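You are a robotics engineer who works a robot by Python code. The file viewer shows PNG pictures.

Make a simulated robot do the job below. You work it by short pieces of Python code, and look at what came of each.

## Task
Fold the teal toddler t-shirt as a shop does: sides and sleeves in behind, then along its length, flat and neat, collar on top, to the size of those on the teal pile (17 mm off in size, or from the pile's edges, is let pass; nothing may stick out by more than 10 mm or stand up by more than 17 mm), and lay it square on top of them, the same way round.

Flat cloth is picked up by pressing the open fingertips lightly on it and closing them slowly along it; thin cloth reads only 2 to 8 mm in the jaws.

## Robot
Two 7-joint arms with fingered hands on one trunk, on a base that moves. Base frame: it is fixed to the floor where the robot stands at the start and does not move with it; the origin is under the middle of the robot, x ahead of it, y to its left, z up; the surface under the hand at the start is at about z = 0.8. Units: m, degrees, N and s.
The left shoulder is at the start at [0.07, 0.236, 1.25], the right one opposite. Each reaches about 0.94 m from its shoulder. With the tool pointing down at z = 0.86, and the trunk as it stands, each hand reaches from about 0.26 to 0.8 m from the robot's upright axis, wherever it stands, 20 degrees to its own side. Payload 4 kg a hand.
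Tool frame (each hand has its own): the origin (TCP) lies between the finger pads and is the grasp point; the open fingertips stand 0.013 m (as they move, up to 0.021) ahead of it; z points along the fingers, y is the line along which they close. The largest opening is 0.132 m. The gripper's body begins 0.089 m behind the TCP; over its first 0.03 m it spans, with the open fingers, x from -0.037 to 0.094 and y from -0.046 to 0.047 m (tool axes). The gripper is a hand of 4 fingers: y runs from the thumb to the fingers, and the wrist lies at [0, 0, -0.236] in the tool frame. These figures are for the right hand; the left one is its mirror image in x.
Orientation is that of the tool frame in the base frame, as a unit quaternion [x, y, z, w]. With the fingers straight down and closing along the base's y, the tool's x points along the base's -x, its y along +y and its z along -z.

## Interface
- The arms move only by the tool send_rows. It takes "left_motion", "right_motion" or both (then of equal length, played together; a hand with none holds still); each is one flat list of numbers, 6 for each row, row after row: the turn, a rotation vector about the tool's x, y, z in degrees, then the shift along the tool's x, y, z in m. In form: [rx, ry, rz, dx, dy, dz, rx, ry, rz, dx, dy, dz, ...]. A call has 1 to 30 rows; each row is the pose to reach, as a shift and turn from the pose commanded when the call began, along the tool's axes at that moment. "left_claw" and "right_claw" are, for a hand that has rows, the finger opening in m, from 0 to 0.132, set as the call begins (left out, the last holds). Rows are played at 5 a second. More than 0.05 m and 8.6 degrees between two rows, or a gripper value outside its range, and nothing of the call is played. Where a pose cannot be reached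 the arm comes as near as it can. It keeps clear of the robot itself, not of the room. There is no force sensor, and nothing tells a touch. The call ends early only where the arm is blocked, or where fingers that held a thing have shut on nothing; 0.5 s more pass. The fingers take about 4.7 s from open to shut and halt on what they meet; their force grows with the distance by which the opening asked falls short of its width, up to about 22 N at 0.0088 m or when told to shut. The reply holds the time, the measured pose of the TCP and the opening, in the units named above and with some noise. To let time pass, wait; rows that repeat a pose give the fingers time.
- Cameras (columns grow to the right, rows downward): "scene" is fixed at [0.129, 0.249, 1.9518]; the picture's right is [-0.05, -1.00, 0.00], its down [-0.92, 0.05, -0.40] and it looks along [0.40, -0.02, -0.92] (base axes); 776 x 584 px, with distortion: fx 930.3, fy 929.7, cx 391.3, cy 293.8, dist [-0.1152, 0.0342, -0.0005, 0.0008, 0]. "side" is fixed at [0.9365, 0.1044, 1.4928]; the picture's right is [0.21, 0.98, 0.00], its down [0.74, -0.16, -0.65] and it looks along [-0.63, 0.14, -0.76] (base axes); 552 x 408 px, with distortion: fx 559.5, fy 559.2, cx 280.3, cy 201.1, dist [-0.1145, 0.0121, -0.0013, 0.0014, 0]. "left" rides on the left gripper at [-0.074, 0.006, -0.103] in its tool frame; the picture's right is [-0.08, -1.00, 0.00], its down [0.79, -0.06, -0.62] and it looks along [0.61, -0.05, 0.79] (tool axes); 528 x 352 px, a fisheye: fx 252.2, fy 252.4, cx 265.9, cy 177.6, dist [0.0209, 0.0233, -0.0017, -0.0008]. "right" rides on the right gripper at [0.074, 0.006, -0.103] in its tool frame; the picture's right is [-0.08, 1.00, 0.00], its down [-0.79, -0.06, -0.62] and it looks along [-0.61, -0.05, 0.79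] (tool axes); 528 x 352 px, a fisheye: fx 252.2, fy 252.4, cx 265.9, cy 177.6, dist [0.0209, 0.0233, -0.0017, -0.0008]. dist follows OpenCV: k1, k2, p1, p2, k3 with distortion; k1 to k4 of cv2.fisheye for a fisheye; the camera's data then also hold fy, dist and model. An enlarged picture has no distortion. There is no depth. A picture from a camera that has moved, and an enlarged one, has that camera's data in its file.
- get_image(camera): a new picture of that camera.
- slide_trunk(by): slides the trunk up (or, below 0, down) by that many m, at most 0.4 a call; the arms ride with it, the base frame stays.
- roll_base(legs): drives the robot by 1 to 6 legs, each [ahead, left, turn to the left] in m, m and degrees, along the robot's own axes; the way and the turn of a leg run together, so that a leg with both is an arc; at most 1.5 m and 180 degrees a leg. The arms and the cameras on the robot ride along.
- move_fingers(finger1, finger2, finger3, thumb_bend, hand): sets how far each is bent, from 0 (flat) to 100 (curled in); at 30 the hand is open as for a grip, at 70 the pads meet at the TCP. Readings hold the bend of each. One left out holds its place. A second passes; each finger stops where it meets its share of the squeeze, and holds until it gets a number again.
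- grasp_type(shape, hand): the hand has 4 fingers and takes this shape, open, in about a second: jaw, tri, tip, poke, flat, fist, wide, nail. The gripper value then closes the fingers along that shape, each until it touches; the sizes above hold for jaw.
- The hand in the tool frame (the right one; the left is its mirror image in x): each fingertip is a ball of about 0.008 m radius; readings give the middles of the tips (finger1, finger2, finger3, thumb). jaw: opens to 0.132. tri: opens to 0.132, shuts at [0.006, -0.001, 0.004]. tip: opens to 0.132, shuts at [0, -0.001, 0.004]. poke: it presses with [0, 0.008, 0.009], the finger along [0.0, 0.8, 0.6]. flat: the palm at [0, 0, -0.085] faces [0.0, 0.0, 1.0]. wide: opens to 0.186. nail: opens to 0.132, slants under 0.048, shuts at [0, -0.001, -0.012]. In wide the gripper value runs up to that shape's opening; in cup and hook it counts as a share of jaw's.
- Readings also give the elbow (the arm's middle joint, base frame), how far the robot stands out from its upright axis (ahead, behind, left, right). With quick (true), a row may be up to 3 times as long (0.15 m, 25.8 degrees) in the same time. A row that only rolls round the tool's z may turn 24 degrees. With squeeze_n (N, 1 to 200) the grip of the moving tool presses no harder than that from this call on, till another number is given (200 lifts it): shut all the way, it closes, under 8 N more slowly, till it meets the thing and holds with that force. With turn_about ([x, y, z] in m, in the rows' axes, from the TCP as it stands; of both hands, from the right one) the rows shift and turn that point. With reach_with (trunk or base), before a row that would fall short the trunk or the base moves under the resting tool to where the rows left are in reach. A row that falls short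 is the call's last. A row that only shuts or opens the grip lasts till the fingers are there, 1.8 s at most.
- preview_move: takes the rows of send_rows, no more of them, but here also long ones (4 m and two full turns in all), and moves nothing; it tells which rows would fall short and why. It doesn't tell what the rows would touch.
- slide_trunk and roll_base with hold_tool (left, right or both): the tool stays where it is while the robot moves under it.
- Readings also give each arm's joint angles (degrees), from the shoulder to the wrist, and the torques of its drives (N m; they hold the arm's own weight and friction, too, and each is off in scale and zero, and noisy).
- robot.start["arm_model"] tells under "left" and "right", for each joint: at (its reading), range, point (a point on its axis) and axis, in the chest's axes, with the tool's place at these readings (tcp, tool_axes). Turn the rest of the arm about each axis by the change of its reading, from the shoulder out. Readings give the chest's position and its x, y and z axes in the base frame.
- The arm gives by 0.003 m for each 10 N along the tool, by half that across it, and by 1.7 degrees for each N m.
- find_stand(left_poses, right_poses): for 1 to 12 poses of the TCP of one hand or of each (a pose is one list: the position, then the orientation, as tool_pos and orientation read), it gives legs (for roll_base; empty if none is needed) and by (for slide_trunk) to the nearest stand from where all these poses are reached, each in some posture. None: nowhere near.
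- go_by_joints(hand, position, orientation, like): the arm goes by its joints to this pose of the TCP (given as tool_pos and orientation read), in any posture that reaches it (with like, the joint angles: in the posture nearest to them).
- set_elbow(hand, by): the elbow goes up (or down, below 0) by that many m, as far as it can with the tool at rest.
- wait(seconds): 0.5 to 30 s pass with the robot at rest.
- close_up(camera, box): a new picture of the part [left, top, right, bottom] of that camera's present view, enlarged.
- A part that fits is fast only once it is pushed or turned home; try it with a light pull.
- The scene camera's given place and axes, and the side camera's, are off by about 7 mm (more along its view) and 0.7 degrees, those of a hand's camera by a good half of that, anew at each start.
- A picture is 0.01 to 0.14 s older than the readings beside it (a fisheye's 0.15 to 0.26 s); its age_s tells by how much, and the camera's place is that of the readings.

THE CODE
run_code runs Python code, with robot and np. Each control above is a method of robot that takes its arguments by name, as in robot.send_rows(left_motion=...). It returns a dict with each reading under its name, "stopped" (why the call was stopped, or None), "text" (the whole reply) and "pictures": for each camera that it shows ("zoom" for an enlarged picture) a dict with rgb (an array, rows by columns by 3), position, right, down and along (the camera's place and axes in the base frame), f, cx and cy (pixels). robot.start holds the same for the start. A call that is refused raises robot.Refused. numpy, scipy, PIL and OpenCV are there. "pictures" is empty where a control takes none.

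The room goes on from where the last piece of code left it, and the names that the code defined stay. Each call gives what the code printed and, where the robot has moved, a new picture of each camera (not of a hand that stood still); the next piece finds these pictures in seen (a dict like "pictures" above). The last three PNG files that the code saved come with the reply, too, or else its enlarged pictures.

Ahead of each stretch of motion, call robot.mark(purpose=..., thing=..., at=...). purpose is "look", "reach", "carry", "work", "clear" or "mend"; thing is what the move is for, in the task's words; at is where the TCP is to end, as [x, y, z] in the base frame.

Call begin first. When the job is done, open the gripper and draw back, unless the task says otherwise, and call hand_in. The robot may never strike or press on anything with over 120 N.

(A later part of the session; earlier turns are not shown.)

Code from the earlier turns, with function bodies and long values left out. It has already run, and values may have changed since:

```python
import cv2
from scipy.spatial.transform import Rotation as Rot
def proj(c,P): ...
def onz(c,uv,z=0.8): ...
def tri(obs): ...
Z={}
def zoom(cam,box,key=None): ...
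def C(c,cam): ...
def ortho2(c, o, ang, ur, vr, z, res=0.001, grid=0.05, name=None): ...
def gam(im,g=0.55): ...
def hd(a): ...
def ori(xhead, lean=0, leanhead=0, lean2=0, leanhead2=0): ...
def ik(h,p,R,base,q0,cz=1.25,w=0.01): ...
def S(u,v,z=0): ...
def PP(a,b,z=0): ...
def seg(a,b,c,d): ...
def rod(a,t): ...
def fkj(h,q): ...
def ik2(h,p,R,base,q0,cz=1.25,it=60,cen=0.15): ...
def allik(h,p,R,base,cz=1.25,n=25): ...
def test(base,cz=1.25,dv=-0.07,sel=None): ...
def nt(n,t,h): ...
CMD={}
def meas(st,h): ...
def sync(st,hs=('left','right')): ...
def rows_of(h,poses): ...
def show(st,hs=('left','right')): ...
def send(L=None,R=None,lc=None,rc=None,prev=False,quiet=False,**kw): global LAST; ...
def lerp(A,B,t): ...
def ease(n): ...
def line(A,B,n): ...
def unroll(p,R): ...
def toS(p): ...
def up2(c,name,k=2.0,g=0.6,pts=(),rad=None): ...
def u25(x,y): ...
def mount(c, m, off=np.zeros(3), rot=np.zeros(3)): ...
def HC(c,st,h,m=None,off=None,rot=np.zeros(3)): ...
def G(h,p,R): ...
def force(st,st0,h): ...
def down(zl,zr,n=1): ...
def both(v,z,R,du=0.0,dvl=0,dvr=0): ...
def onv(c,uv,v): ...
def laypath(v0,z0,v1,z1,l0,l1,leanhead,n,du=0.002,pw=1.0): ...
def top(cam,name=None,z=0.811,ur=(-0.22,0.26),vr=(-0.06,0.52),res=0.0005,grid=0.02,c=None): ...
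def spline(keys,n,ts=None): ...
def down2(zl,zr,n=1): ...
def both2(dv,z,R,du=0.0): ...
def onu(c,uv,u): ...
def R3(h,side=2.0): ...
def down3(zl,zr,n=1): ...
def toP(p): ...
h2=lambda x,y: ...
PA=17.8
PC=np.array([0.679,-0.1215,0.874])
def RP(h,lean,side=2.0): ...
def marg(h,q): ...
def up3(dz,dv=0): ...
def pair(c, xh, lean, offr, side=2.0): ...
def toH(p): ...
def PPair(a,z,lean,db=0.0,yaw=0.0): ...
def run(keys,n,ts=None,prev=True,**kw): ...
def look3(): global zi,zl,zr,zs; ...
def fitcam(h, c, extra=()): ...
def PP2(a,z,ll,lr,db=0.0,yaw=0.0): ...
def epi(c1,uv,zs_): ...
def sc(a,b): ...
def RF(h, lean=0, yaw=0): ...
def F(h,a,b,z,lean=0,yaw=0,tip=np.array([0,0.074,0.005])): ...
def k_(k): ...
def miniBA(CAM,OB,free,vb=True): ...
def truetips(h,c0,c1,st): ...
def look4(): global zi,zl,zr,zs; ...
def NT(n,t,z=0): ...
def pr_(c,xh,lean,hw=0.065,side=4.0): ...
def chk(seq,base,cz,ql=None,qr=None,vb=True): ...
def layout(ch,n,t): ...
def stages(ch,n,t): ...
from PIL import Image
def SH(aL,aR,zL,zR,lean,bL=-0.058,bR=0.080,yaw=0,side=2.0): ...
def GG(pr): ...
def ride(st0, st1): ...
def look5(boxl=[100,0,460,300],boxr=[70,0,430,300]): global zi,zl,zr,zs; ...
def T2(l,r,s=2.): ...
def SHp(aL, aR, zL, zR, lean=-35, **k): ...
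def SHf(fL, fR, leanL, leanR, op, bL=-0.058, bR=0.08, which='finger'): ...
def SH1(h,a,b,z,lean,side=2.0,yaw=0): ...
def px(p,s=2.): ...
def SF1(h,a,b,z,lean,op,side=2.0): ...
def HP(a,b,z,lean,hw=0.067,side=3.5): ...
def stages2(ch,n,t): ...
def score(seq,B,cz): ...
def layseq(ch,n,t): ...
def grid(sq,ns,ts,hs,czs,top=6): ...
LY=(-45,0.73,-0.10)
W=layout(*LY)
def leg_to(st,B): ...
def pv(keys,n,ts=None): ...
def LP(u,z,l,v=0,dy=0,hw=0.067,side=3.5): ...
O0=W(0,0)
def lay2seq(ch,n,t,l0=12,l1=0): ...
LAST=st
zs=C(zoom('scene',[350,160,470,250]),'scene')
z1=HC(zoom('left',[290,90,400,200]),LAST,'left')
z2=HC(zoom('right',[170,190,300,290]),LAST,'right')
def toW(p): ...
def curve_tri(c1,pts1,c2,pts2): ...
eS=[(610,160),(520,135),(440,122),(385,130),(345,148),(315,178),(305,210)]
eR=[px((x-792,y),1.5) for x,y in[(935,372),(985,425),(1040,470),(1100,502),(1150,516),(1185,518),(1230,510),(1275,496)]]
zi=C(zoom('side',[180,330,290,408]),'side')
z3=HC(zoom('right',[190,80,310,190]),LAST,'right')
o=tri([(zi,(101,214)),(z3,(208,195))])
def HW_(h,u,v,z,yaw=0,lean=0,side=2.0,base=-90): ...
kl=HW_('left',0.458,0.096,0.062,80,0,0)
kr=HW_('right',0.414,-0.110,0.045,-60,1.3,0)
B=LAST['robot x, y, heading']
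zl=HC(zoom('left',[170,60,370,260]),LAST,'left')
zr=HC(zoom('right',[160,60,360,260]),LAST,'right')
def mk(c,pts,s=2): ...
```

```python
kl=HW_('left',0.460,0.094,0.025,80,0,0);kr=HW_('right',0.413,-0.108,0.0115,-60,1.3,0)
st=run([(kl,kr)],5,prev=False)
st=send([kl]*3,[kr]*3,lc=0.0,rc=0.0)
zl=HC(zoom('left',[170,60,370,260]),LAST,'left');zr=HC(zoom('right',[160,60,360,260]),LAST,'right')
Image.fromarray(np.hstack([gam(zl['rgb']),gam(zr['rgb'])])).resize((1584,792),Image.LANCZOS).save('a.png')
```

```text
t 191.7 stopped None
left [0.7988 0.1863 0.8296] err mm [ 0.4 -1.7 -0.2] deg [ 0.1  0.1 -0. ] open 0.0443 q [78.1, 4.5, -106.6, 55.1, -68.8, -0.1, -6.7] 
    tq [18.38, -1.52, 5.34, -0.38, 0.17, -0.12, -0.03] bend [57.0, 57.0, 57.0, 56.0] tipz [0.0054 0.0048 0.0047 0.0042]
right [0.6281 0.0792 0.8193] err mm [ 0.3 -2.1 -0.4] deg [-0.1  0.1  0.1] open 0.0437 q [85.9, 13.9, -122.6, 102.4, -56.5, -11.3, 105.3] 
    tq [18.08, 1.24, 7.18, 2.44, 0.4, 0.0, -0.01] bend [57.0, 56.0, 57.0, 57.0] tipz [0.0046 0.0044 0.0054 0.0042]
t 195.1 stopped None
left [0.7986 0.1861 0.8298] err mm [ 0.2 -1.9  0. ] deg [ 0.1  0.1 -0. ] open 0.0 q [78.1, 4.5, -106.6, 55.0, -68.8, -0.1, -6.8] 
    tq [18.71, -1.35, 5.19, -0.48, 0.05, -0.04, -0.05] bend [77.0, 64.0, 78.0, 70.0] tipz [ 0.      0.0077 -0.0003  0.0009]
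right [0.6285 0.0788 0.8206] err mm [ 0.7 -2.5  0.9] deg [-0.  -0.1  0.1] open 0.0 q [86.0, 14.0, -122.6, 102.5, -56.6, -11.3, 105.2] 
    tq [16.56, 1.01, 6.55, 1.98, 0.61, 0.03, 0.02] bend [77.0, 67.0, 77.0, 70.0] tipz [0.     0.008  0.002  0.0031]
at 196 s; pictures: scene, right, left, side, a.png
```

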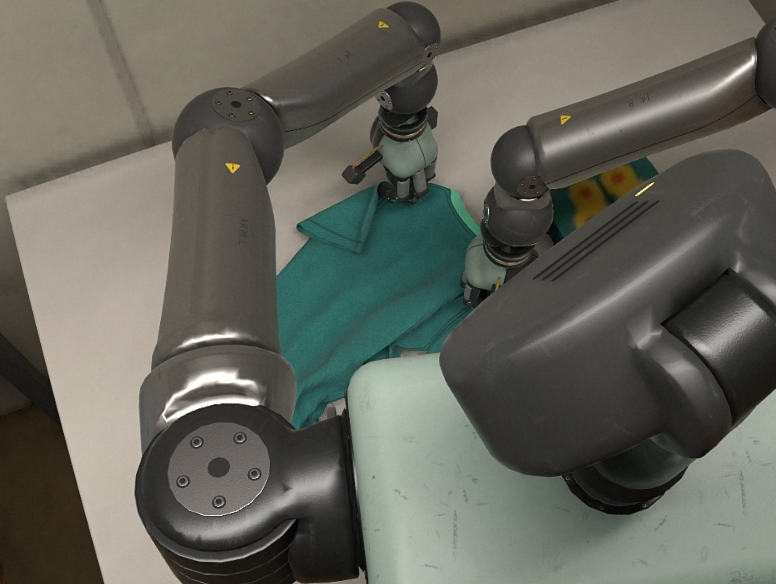

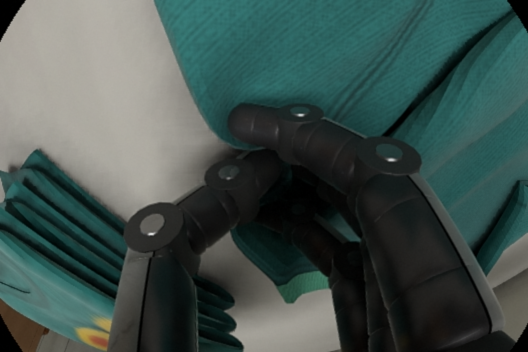

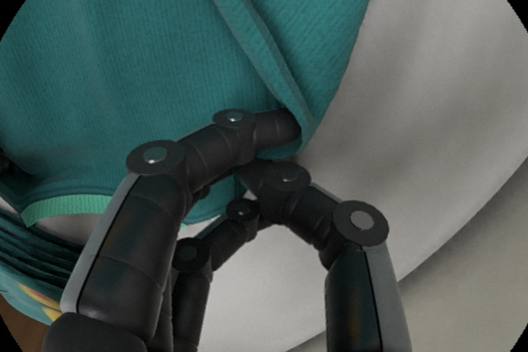

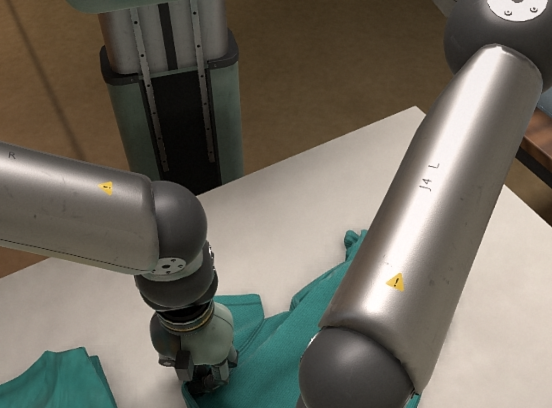

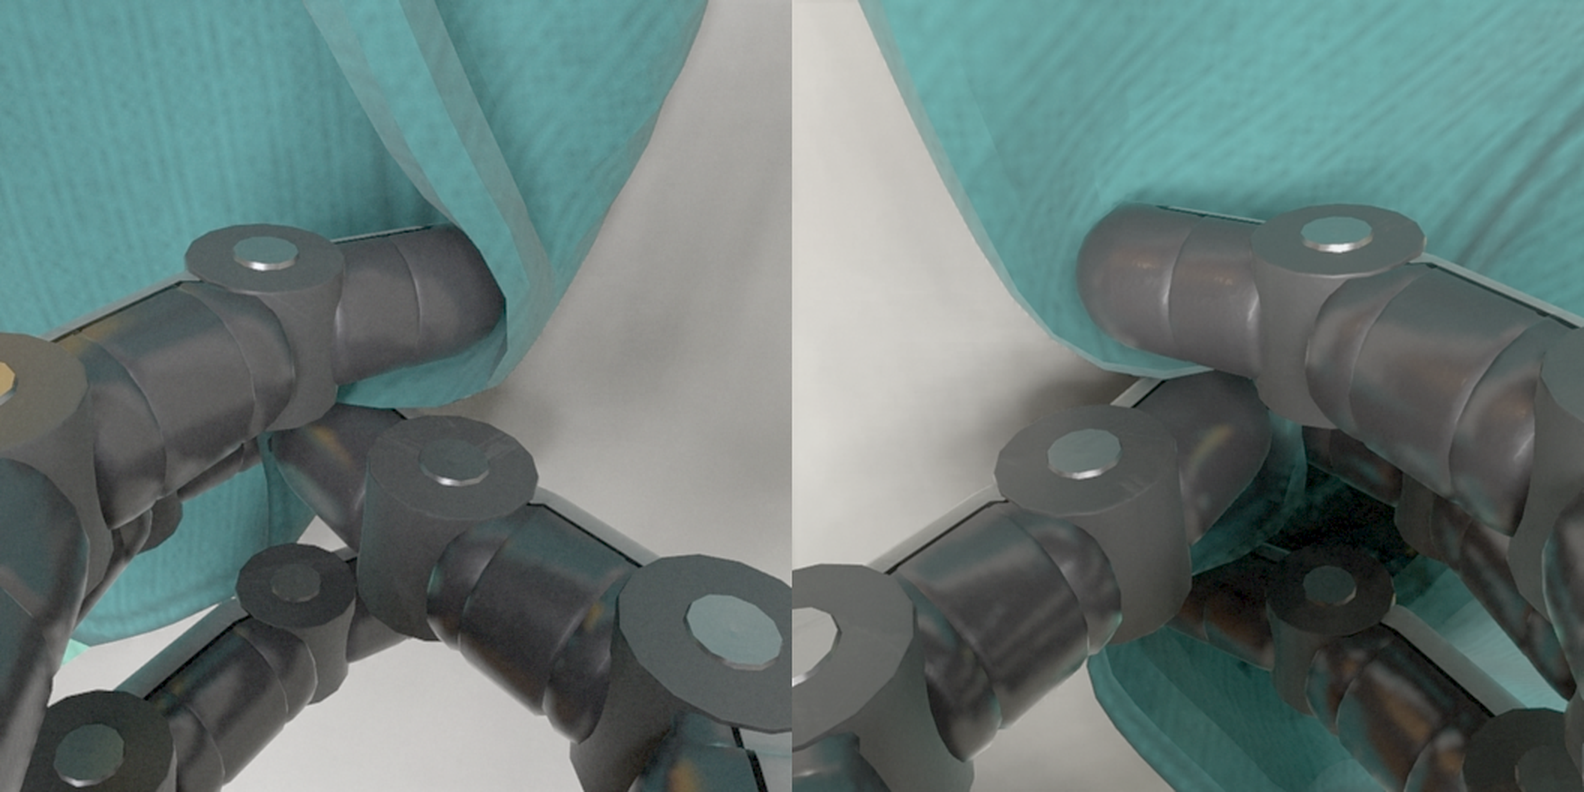

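```python
def WP(u,z,l=0,v=0,hw=0.125,yl=0,yr=0,dy=0,side=2):
    e=Rot.from_euler('z',dy,degrees=True).apply([0,hw,0])
    return HW_('left',u+e[0],v+e[1],z,yl+dy,l,side),HW_('right',u-e[0],v-e[1],z,yr+dy,l,side)
keys=[WP(0.42,0.07,0,-0.005,0.112,65,-45,-8),WP(0.35,0.17,0,0,0.122,25,-15,-2),WP(0.28,0.30,0,0.02,0.125,5,0,5),WP(0.25,0.40,0,0.04,0.125,0,0,10),WP(0.24,0.46,0,0.05,0.125,0,0,12)]
chk([('',k) for k in keys],B,1.33,np.array(LAST['left_joint angles']),np.array(LAST['right_joint angles']))
print(pv(keys,26)[0])
```

```text
[  89.   11. -119.   70.  -60.   10.  -20.] [  94.   12. -122.  110.  -59.   -8.  107.] err 0 0 marg 24 clr 0.225
           [ 106.   25. -124.   94.  -61.   15.  -48.] [ 110.    6. -118.  122.  -58.    3.   88.] err 0 0 marg 22 clr 0.254
           [ 128.   37. -129.  107.  -67.   26.  -64.] [ 127.    3. -106.  122.  -58.   23.   74.] err 0 0 marg 17 clr 0.261
           [ 144.   38. -135.  106.  -73.   38.  -73.] [ 139.    3. -102.  113.  -58.   39.   67.] err 0 0 marg 11 clr 0.260
           [ 150.   36. -137.  100.  -78.   46.  -78.] [ 146.    2. -101.  106.  -59.   49.   61.] err 0 0 marg 6 clr 0.257
every row is in reach
at 196 s; pictures: scene, side
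```

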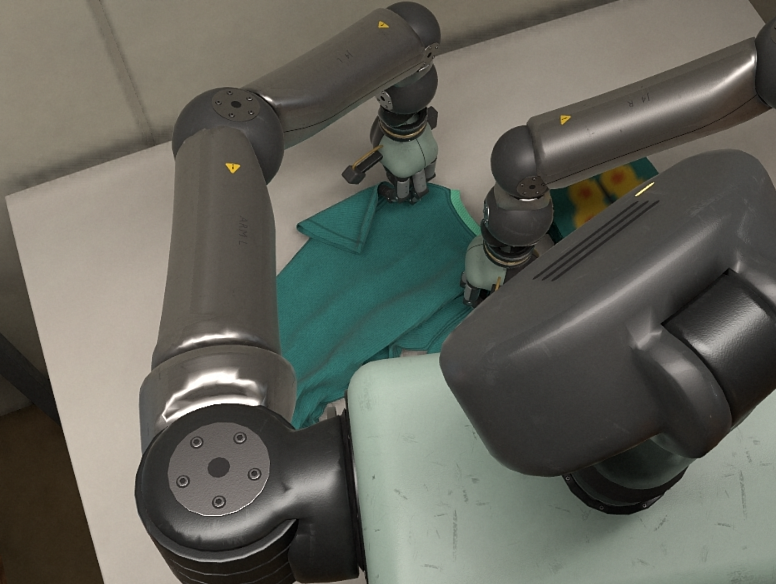

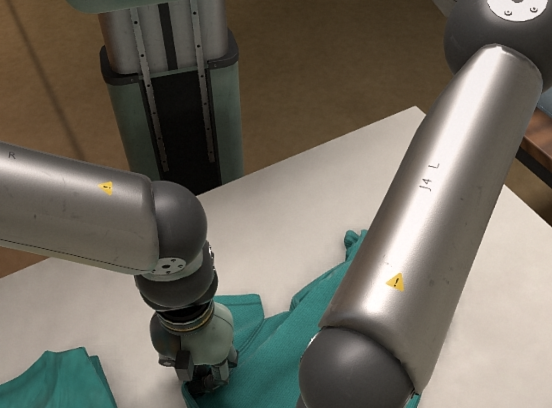

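```python
robot.mark(purpose='mend',thing='teal t-shirt',at=[float(x) for x in keys[-1][0][0]])
st=run(keys,26,prev=False)
zi=C(zoom('side',[130,0,552,408]),'side');Image.fromarray(gam(zi['rgb'])).resize((1104,816),Image.LANCZOS).save('a.png')
```

```text
t 201.9 stopped None
left [0.6804 0.4162 1.2643] err mm [ 0.6 -1.1 -0.5] deg [-0.   0.1 -0.1] open 0.0 q [151.7, 35.8, -137.4, 101.8, -77.7, 46.1, -76.9] 
    tq [11.12, -7.15, 4.8, -6.34, 0.08, -0.14, -0.13] bend [77.0, 64.0, 78.0, 70.0] tipz [ 0.      0.0077 -0.0003  0.0006]
right [0.55   0.208  1.2681] err mm [ 0.9 -2.5 -0.1] deg [-0.2  0.2 -0.2] open 0.0 q [140.9, 3.2, -94.8, 106.3, -68.7, 46.3, 58.0] 
    tq [12.1, 6.54, 5.7, -5.29, 0.24, 0.2, -0.05] bend [78.0, 65.0, 77.0, 71.0] tipz [0.0002 0.0089 0.0003 0.0011]
at 203 s; pictures: scene, right, left, side, a.png
```

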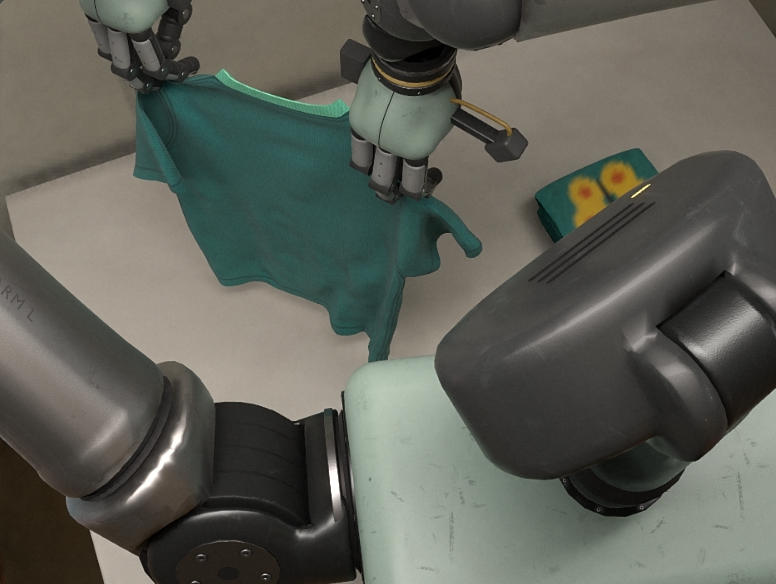

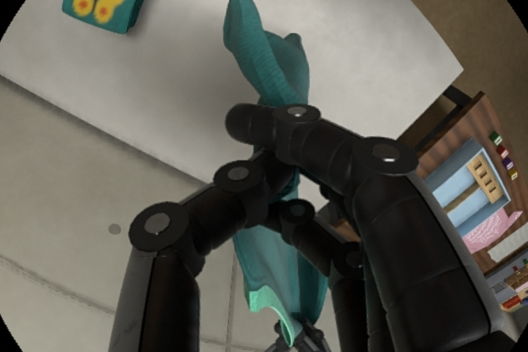

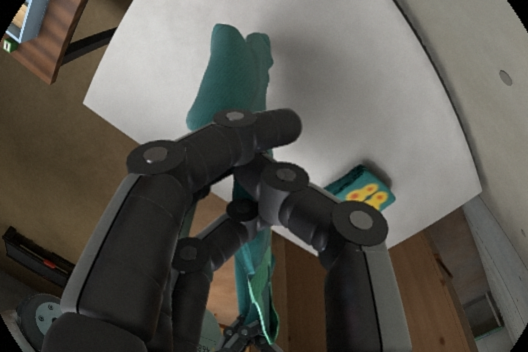

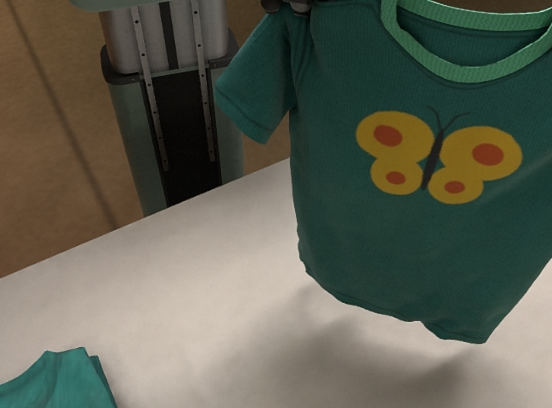

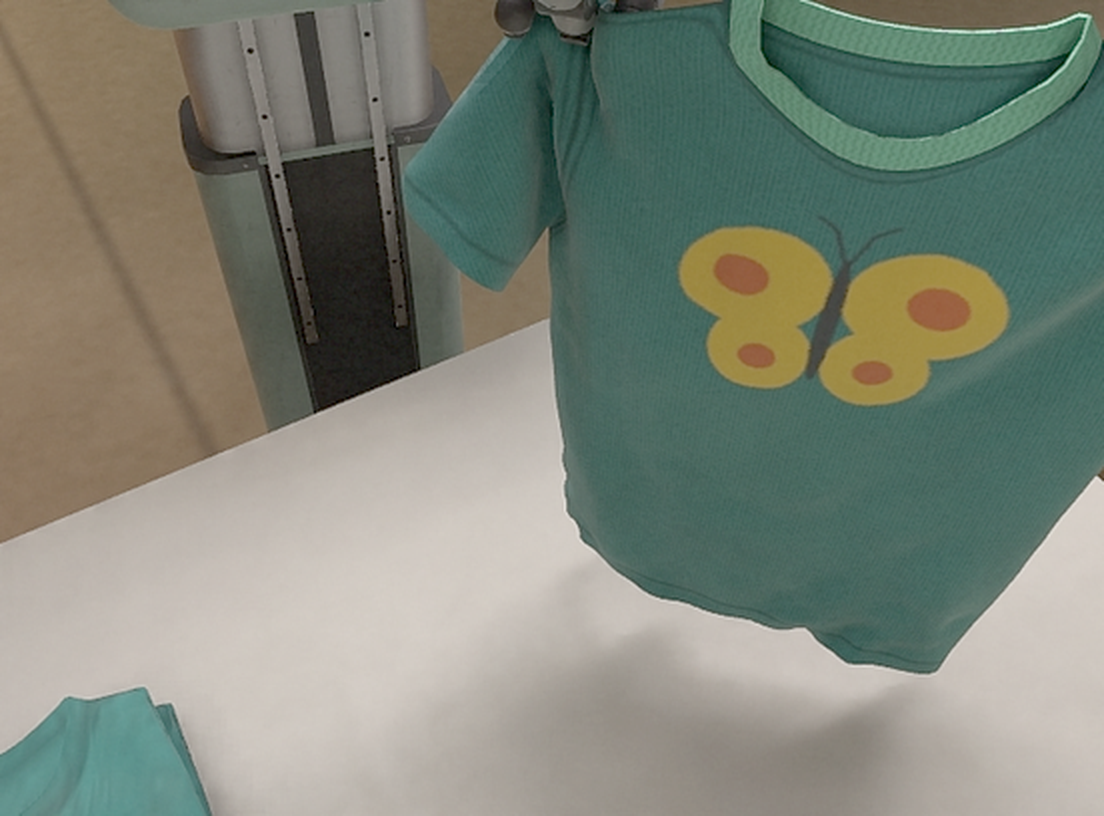

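```python
zs=C(zoom('scene',[200,230,430,380]),'scene');Image.fromarray(gam(zs['rgb'])).resize((1164,876),Image.LANCZOS).save('a.png')
l3=[('',pr_(W(u,0.01,z),LY[0]-90,l,0.128,2)) for u,z,l in[(-0.02,0.42,3),(0.10,0.31,4),(0.22,0.2,5)]]
r=grid(l3,[0.02,0.05,0.08,0.11],[0.05,0.09,0.13,0.17,0.21],[5,10,15,20,25],[1.33]);print([x for x in r if np.hypot(x[2]-0.37,x[3]-0.38)>0.345][:10])
```

```text
[(8, 0.23, 0.11, 0.13, 15, 1.33), (8, 0.211, 0.11, 0.09, 20, 1.33), (7, 0.186, 0.11, 0.05, 25, 1.33), (6, 0.23, 0.08, 0.17, 10, 1.33), (6, 0.222, 0.11, 0.13, 20, 1.33), (6, 0.22, 0.11, 0.09, 15, 1.33), (6, 0.206, 0.08, 0.09, 15, 1.33), (6, 0.197, 0.11, 0.05, 20, 1.33), (5, 0.227, 0.08, 0.13, 10, 1.33), (4, 0.244, 0.08, 0.17, 5, 1.33)]
at 205 s; pictures: a.png
```

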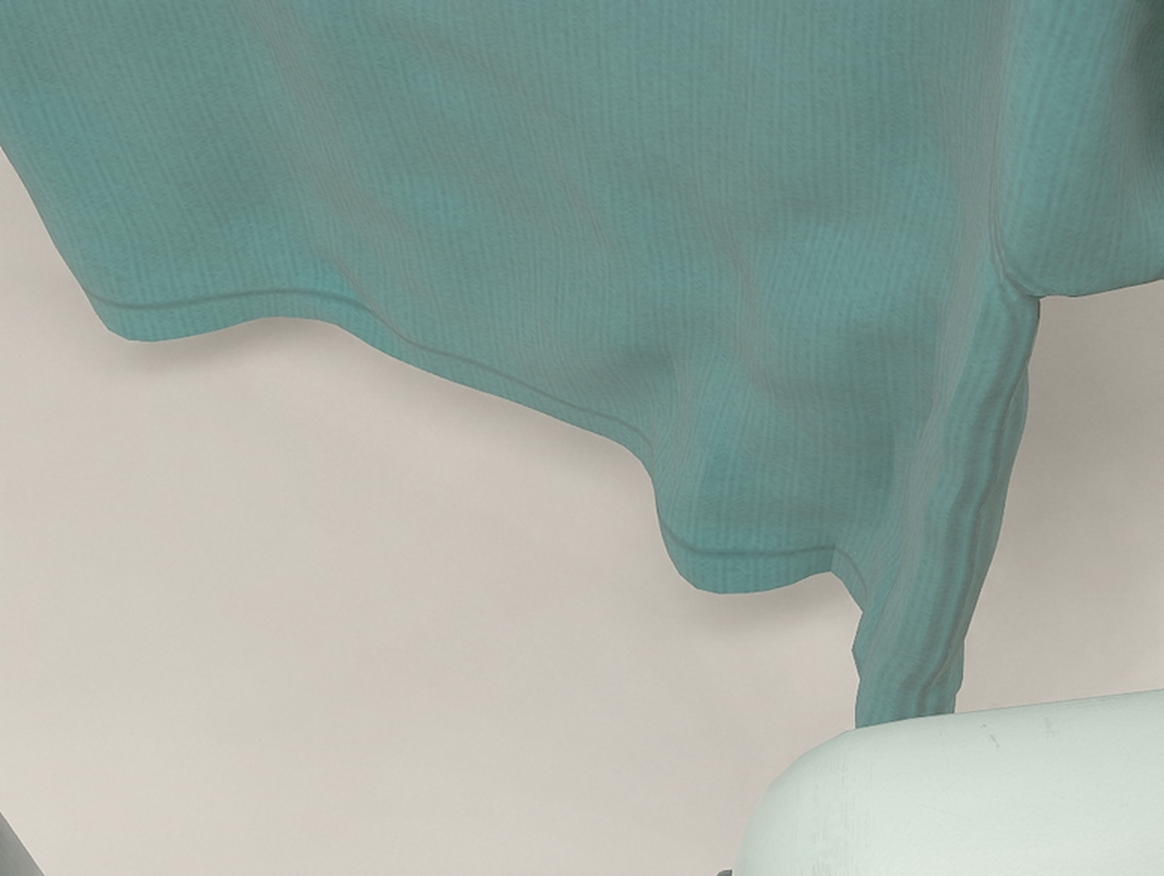

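```python
X1=nt(0.10,0.135,14);lg=leg_to(LAST,X1);print(lg)
robot.mark(purpose='mend',thing='teal t-shirt',at=[float(x) for x in WP(0,0.42)[0][0]])
s0=LAST;st=robot.roll_base(legs=[lg]);LAST=st;print(st['stopped'],st['robot x, y, heading']);ride(s0,st)
print([np.round(toW(CMD[h][0]),3) for h in CMD])
zs=C(zoom('scene',[30,100,430,400]),'scene');Image.fromarray(gam(zs['rgb'])).resize((1164,876),Image.LANCZOS).save('a.png')
```

```text
[-0.14294175635497033, 0.08410654411894511, 9.900000000000006]
None [0.0507, 0.1623, 14.4]
left cmd-meas [-4.7  4.9 -0.1] [-0.09  0.01  0.4 ]
right cmd-meas [-4.4  5.3  0.1] [0.13 0.14 0.56]
[array([-0.044,  0.116,  0.461]), array([ 0.051, -0.11 ,  0.464])]
at 208 s; pictures: scene, right, left, side, a.png
```

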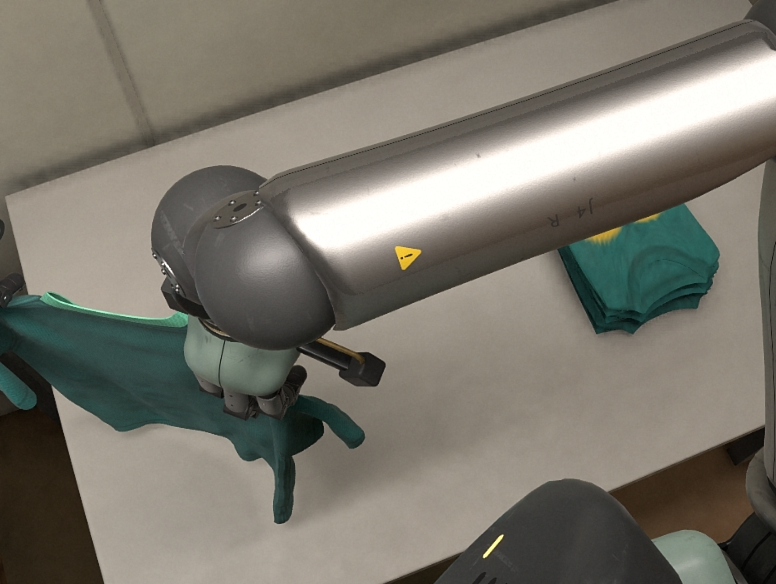

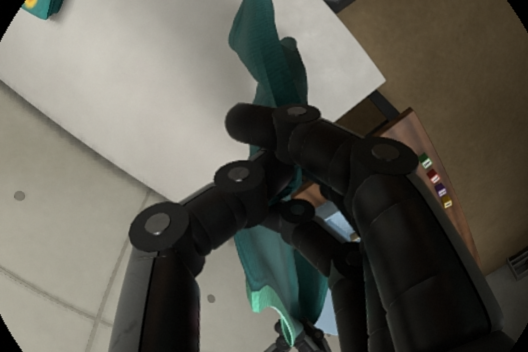

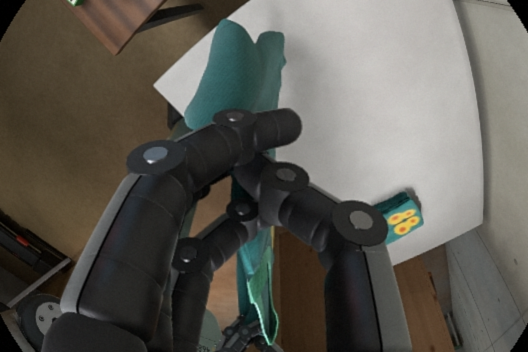

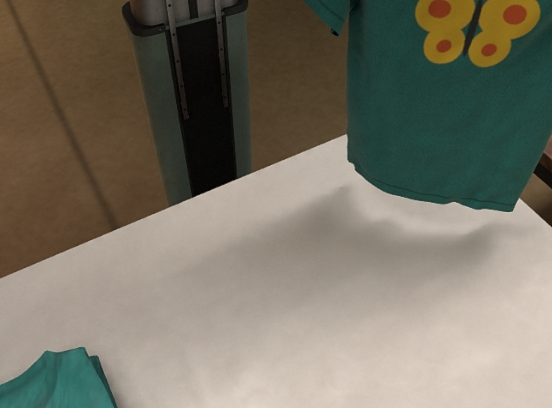

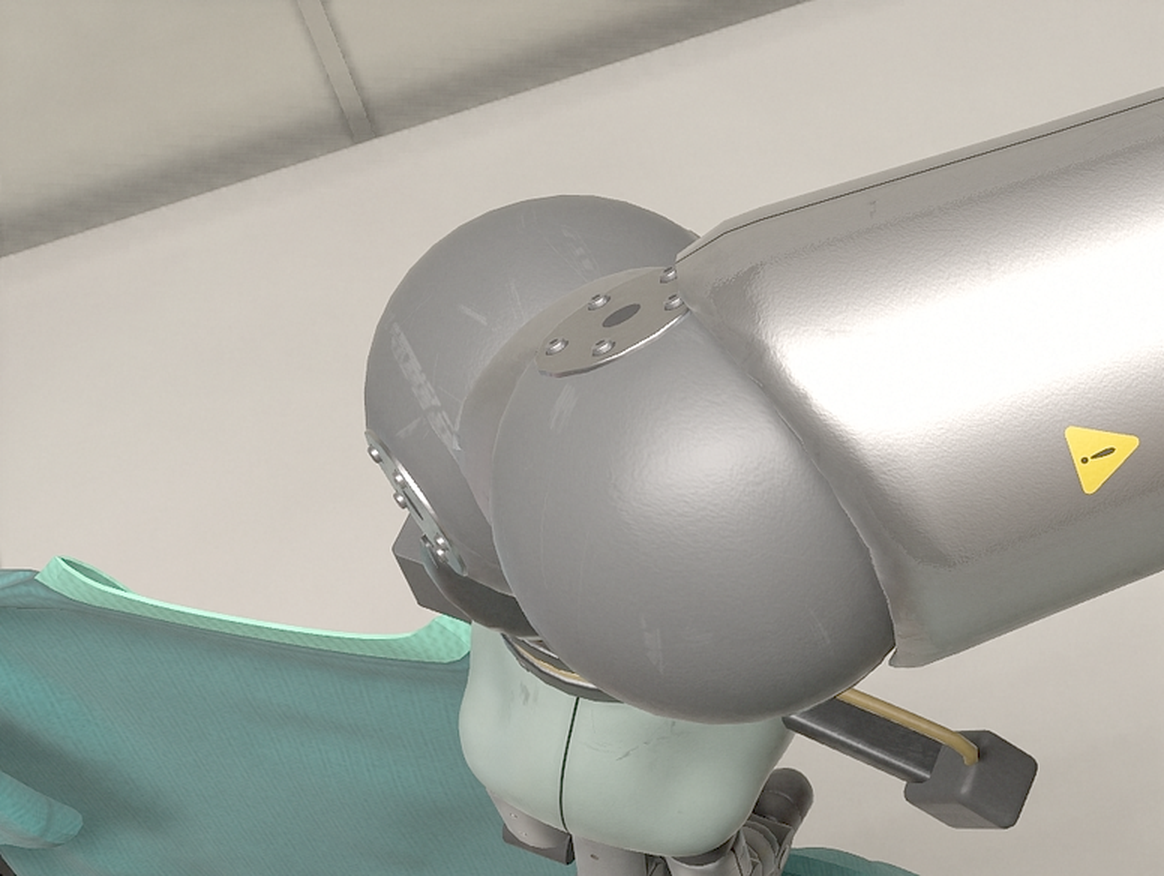

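```python
sync(LAST)
for u0,dy0 in[(-0.005,8),(0.005,10),(0.015,12)]:
    keys=[WP(u0,0.425,2,0.01,0.127,dy=dy0),WP(u0+0.04,0.375,3,0.01,0.128,dy=dy0*0.4),WP(0.125,0.305,4,0.005,0.128),WP(0.23,0.205,5,0.0,0.128)]
    t=pv(keys,20)[0];print(u0,t)
    if 'every row' in t: break
if 'every row' in t:
    robot.mark(purpose='mend',thing='teal t-shirt',at=[float(x) for x in keys[-1][0][0]])
    st=run(keys,20,prev=False)
    zs=C(zoom('scene',[80,230,420,560]),'scene');ortho2(zs,O0,LY[0],(-0.06,0.36),(-0.24,0.24),0.810,res=0.0005,grid=0.05,name='c.png')
```

```text
-0.005 every row is in reach
t 218.8 stopped None
left [0.6612 0.3751 1.0087] err mm [ 1.4  0.4 -1.1] deg [ 0.3 -0.2  0. ] open 0.0 q [104.8, -4.2, -131.6, 53.8, -68.0, 37.9, -90.8] 
    tq [19.54, 2.46, 3.22, -5.68, -0.17, -0.3, -0.09] bend [77.0, 64.0, 78.0, 70.0] tipz [ 0.      0.0077 -0.0003  0.0006]
right [0.4848 0.1977 1.0125] err mm [ 0.5  1.2 -0.7] deg [-0.3 -0.2  0.3] open 0.0 q [112.6, 24.1, -117.8, 120.3, -59.1, 9.2, 62.9] 
    tq [16.84, 1.71, 7.43, -0.1, 0.25, 0.22, 0.07] bend [78.0, 65.0, 77.0, 71.0] tipz [0.0002 0.0089 0.0003 0.0011]
at 220 s; pictures: scene, right, left, side, c.png
```

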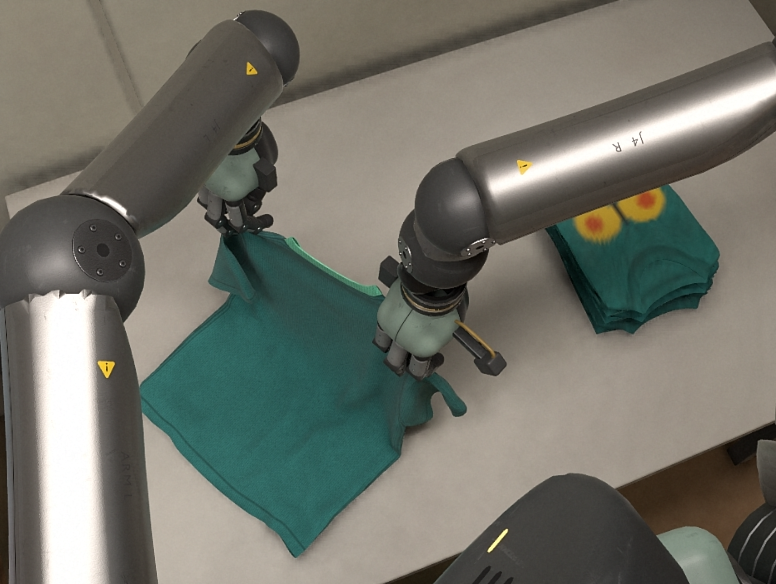

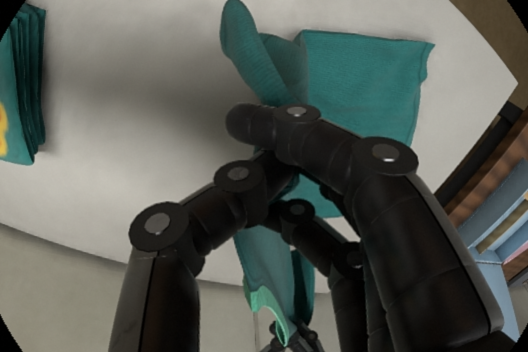

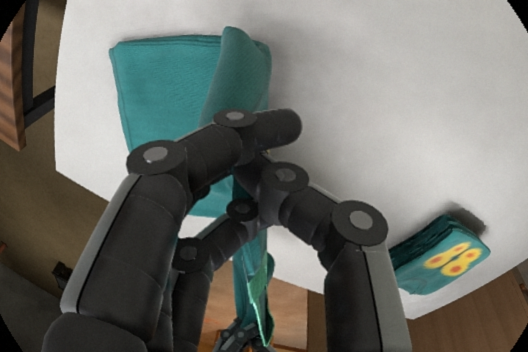

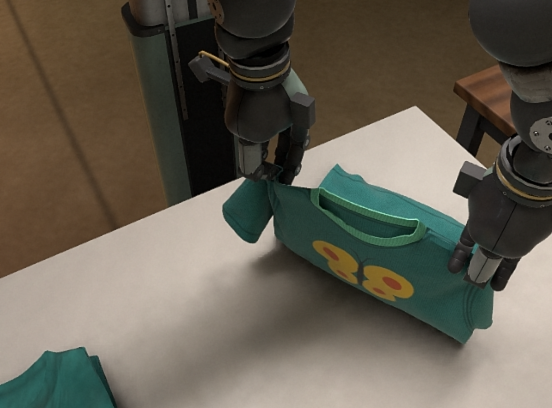

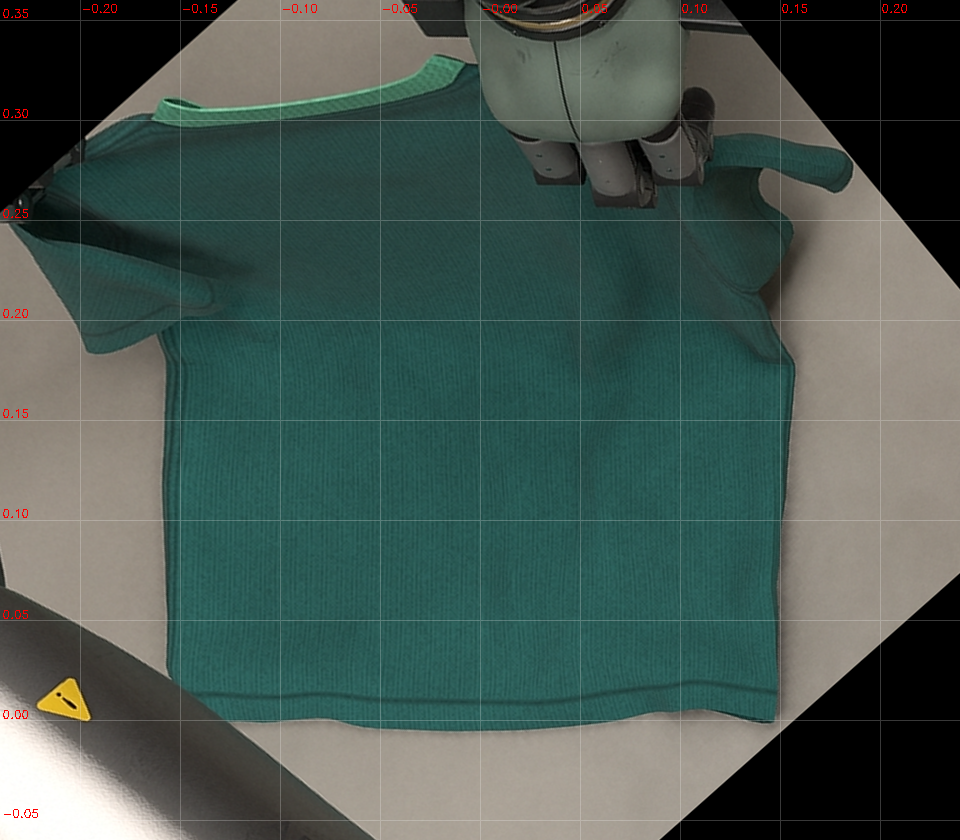

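```python
X2=nt(0.23,0.02,6);lg=leg_to(LAST,X2);print(lg)
robot.mark(purpose='mend',thing='teal t-shirt',at=[float(x) for x in WP(0.41,0.02)[0][0]])
st=robot.roll_base(legs=[lg],hold_tool='both');LAST=st;show(st);print(st['robot x, y, heading'])
sync(st)
keys=[WP(0.325,0.12,8,0,0.128),WP(0.395,0.05,12,0,0.128,8,-8),WP(0.41,0.022,15,0,0.128,15,-15)]
t=pv(keys,14)[0];print(t)
if 'every row' in t: st=run(keys,14,prev=False)
```

```text
[0.1468871837117021, -0.09960726963268006, -8.300000000000011]
t 225.2 stopped None
left [0.659  0.3773 1.0092] err mm [-0.8  2.6 -0.6] deg [ 0.   0.  -0.1] open 0.0 q [115.1, 39.7, -126.0, 112.0, -69.4, 13.9, -73.0] 
    tq [13.94, -3.45, 5.83, -2.63, -0.2, -0.12, -0.12] bend [77.0, 64.0, 78.0, 70.0] tipz [ 0.      0.0077 -0.0003  0.0006]
right [0.4841 0.1991 1.0132] err mm [-0.2  2.6  0. ] deg [-0.1 -0.1 -0.1] open 0.0 q [110.4, -4.2, -105.6, 124.4, -59.7, 5.5, 88.8] 
    tq [13.82, 4.53, 7.04, 0.07, 0.52, 0.25, -0.02] bend [78.0, 65.0, 77.0, 71.0] tipz [0.0002 0.0089 0.0003 0.0011]
[0.2144, 0.0881, 5.8]
every row is in reach
t 229.3 stopped None
left [0.7895 0.2439 0.8267] err mm [ 2.4 -3.5 -0.1] deg [ 0.  -0.3  0.1] open 0.0 q [81.6, -9.1, -138.7, 35.1, -67.1, 37.3, -75.3] 
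    tq [19.16, -0.41, 1.49, -5.42, -0.58, -0.51, -0.08] bend [77.0, 64.0, 78.0, 70.0] tipz [ 0.      0.0077 -0.0003  0.0006]
right [0.6122 0.0671 0.8292] err mm [ 0.6 -2.1 -1. ] deg [ 0.2 -0.2  0.2] open 0.0 q [85.2, 27.9, -123.1, 109.9, -43.8, -8.3, 51.7] 
    tq [16.59, 1.44, 6.31, 3.49, 0.4, 0.29, 0.11] bend [78.0, 65.0, 77.0, 71.0] tipz [0.0002 0.0101 0.0009 0.0011]
at 229 s; pictures: scene, right, left, side
```

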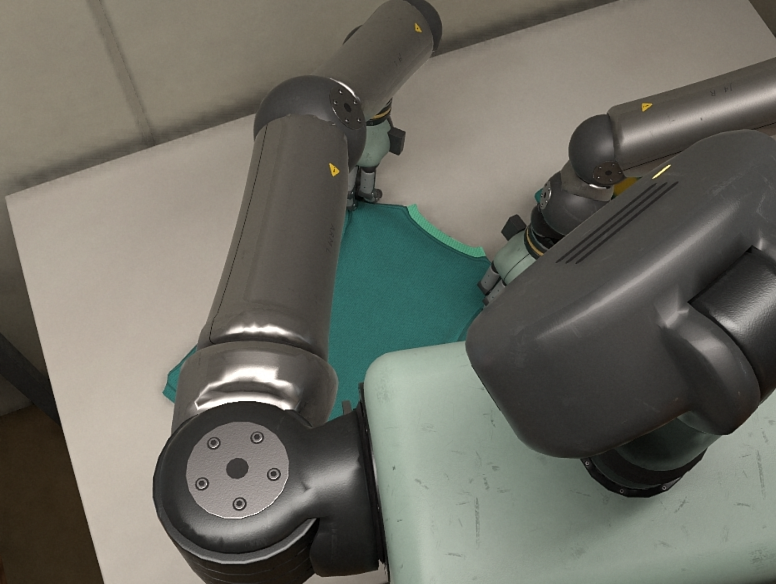

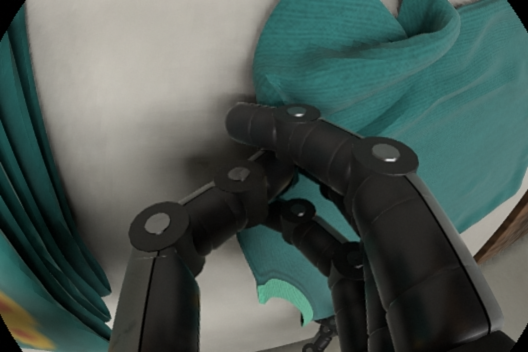

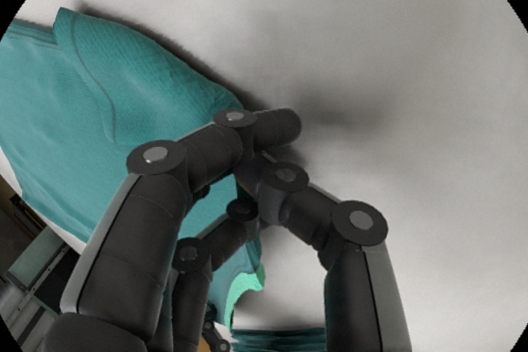

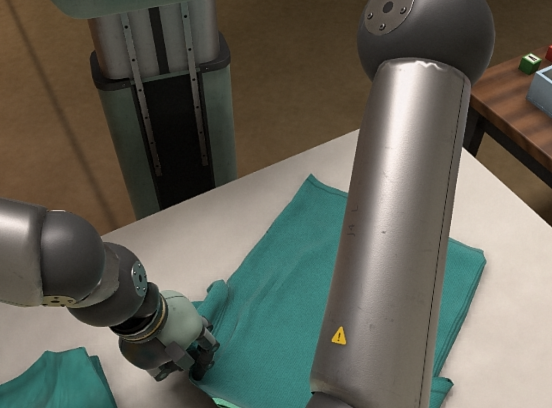

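```python
k1=WP(0.416,0.026,15,0,0.128,15,-15);k2=WP(0.418,0.034,13,0,0.129,15,-15);k3=WP(0.418,0.08,5,0,0.135,15,-10)
k4=(HW_('left',0.36,0.12,0.15,45,0,2),HW_('right',0.43,-0.16,0.15,10,0,2))
L=[lerp(CMD['left'],k1[0],t) for t in(.33,.66,1)]+[lerp(k1[0],k2[0],t) for t in(.33,.66,1)];R=[lerp(CMD['right'],k1[1],t) for t in(.33,.66,1)]+[lerp(k1[1],k2[1],t) for t in(.33,.66,1)]
L+=spline([k2[0],k3[0],k4[0]],11);R+=spline([k2[1],k3[1],k4[1]],11)
o=send(L,R,prev=True)
if 'every row' in o['text']:
    robot.mark(purpose='clear',thing='teal t-shirt',at=[float(x) for x in k4[0][0]])
    st=send(L,R,lc=0.034,rc=0.034)
for k in('sc_pile','sc_pile3','sc_pileF'): print(k,Z[k]['rgb'].shape)
ortho2(C(Z['sc_pileF'],'scene'),PC,PA,(-0.15,0.17),(-0.15,0.15),0.870,res=0.0004,grid=0.02,name='c.png')
```

```text
every row is in reach
left fingertips at the last pose, as now bent (base frame): [[0.755, 0.298, 0.954], [0.732, 0.274, 0.947], [0.759, 0.252, 0.956], [0.744, 0.275, 0.955]]
right fingertips at the last pose, as now bent (base frame): [[0.598, 0.006, 0.957], [0.592, 0.039, 0.948], [0.623, 0.045, 0.957], [0.604, 0.03, 0.957]]
t 233.8 stopped None
left [0.7474 0.2749 0.9554] err mm [ 1.3 -2.2  0.6] deg [-0.  -0.1  0. ] open 0.0344 q [96.8, 27.1, -110.3, 92.9, -70.7, 5.9, -30.1] 
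    tq [17.04, -0.78, 6.94, -1.55, 0.01, 0.14, -0.03] bend [60.0, 60.0, 60.0, 59.0] tipz [0.0064 0.0041 0.0049 0.0042]
right [0.6037 0.03   0.9573] err mm [ 0.6 -2.5 -0.9] deg [0.2 0.2 0. ] open 0.0335 q [105.6, 24.9, -119.1, 128.1, -62.4, -3.7, 49.6] 
    tq [16.44, 1.14, 7.0, 1.13, 0.39, 0.07, 0.02] bend [60.0, 59.0, 60.0, 60.0] tipz [0.0062 0.0045 0.005  0.0042]
sc_pile (584, 776, 3)
sc_pile3 (584, 776, 3)
sc_pileF (584, 776, 3)
at 234 s; pictures: scene, right, left, side, c.png
```

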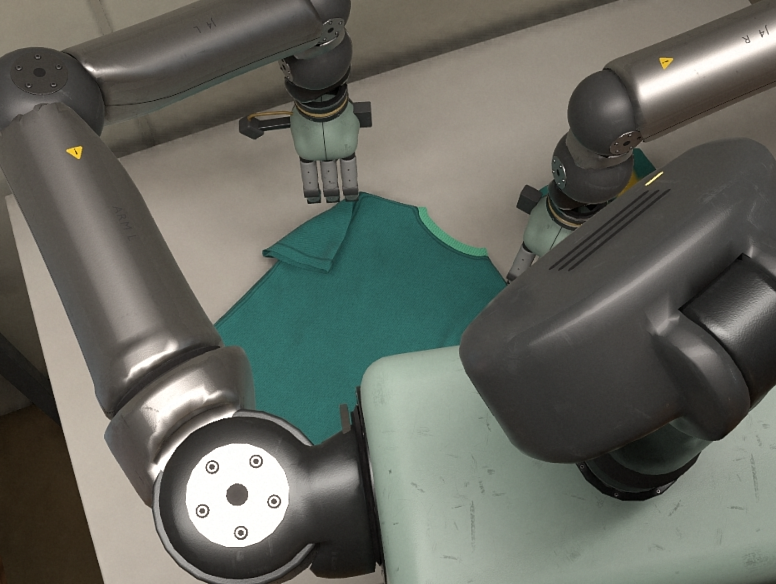

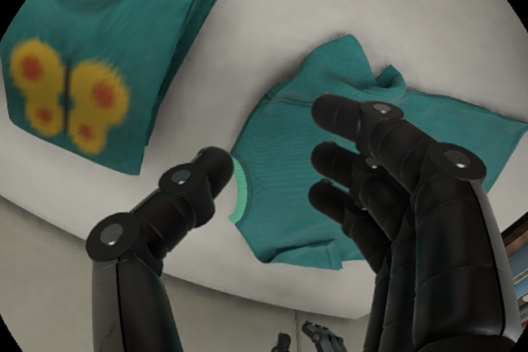

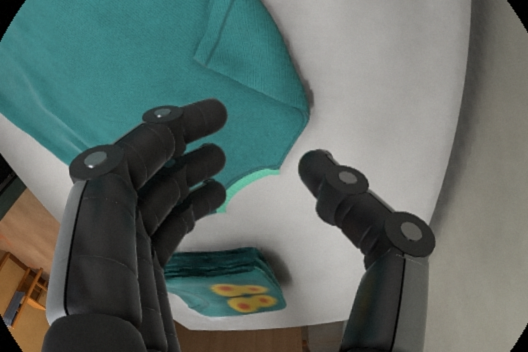

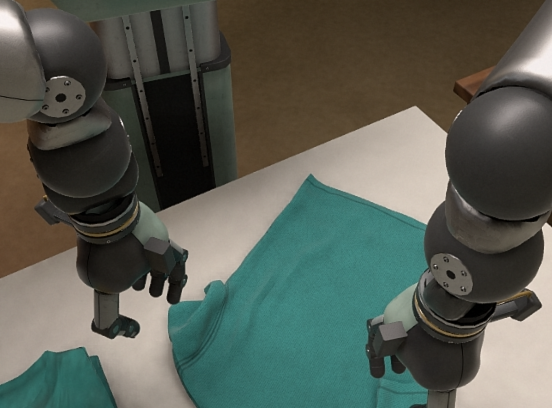

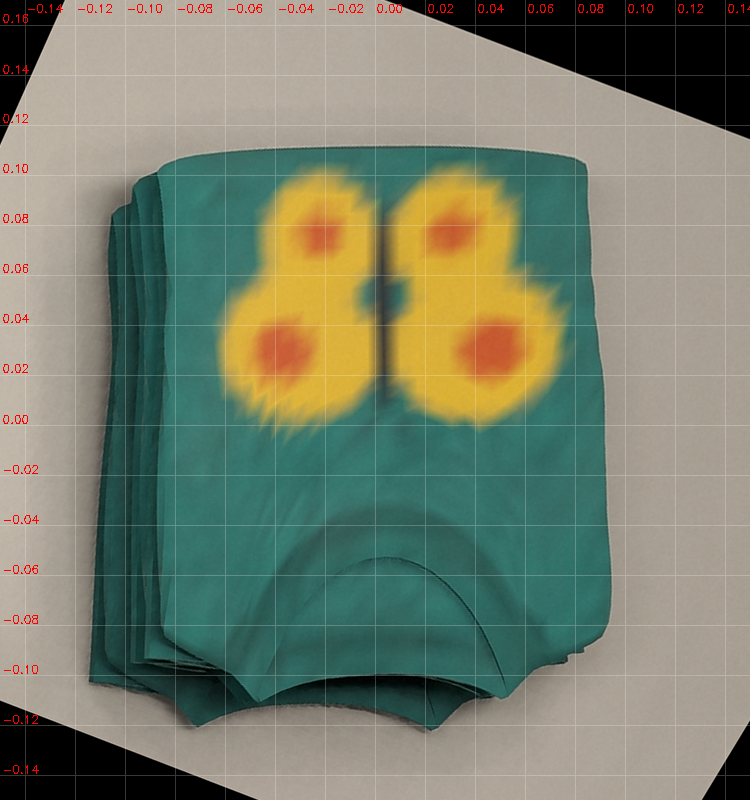

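```python
zs=C(zoom('scene',[200,170,520,450]),'scene');zi=C(zoom('side',[150,160,450,408]),'side')
zl=HC(zoom('left',[130,0,350,200]),LAST,'left');zr=HC(zoom('right',[240,10,440,170]),LAST,'right')
ur=(-0.03,0.50);vr=(-0.24,0.24)
A=ortho2(zs,O0,LY[0],ur,vr,0.810,res=0.0006,grid=0.05);B_=ortho2(zi,O0,LY[0],ur,vr,0.810,res=0.0006,grid=0.05)
Image.fromarray(gam(np.hstack([A,B_]))).save('a.png')
Image.fromarray(np.hstack([gam(zl['rgb']),gam(zr['rgb'])])).resize((1584,792),Image.LANCZOS).save('b.png')
zi2=C(zoom('side',[150,260,260,370]),'side');Image.fromarray(gam(zi2['rgb'])).resize((1104,816),Image.LANCZOS).save('c.png')
```

```text
at 234 s; pictures: a.png, b.png, c.png
```

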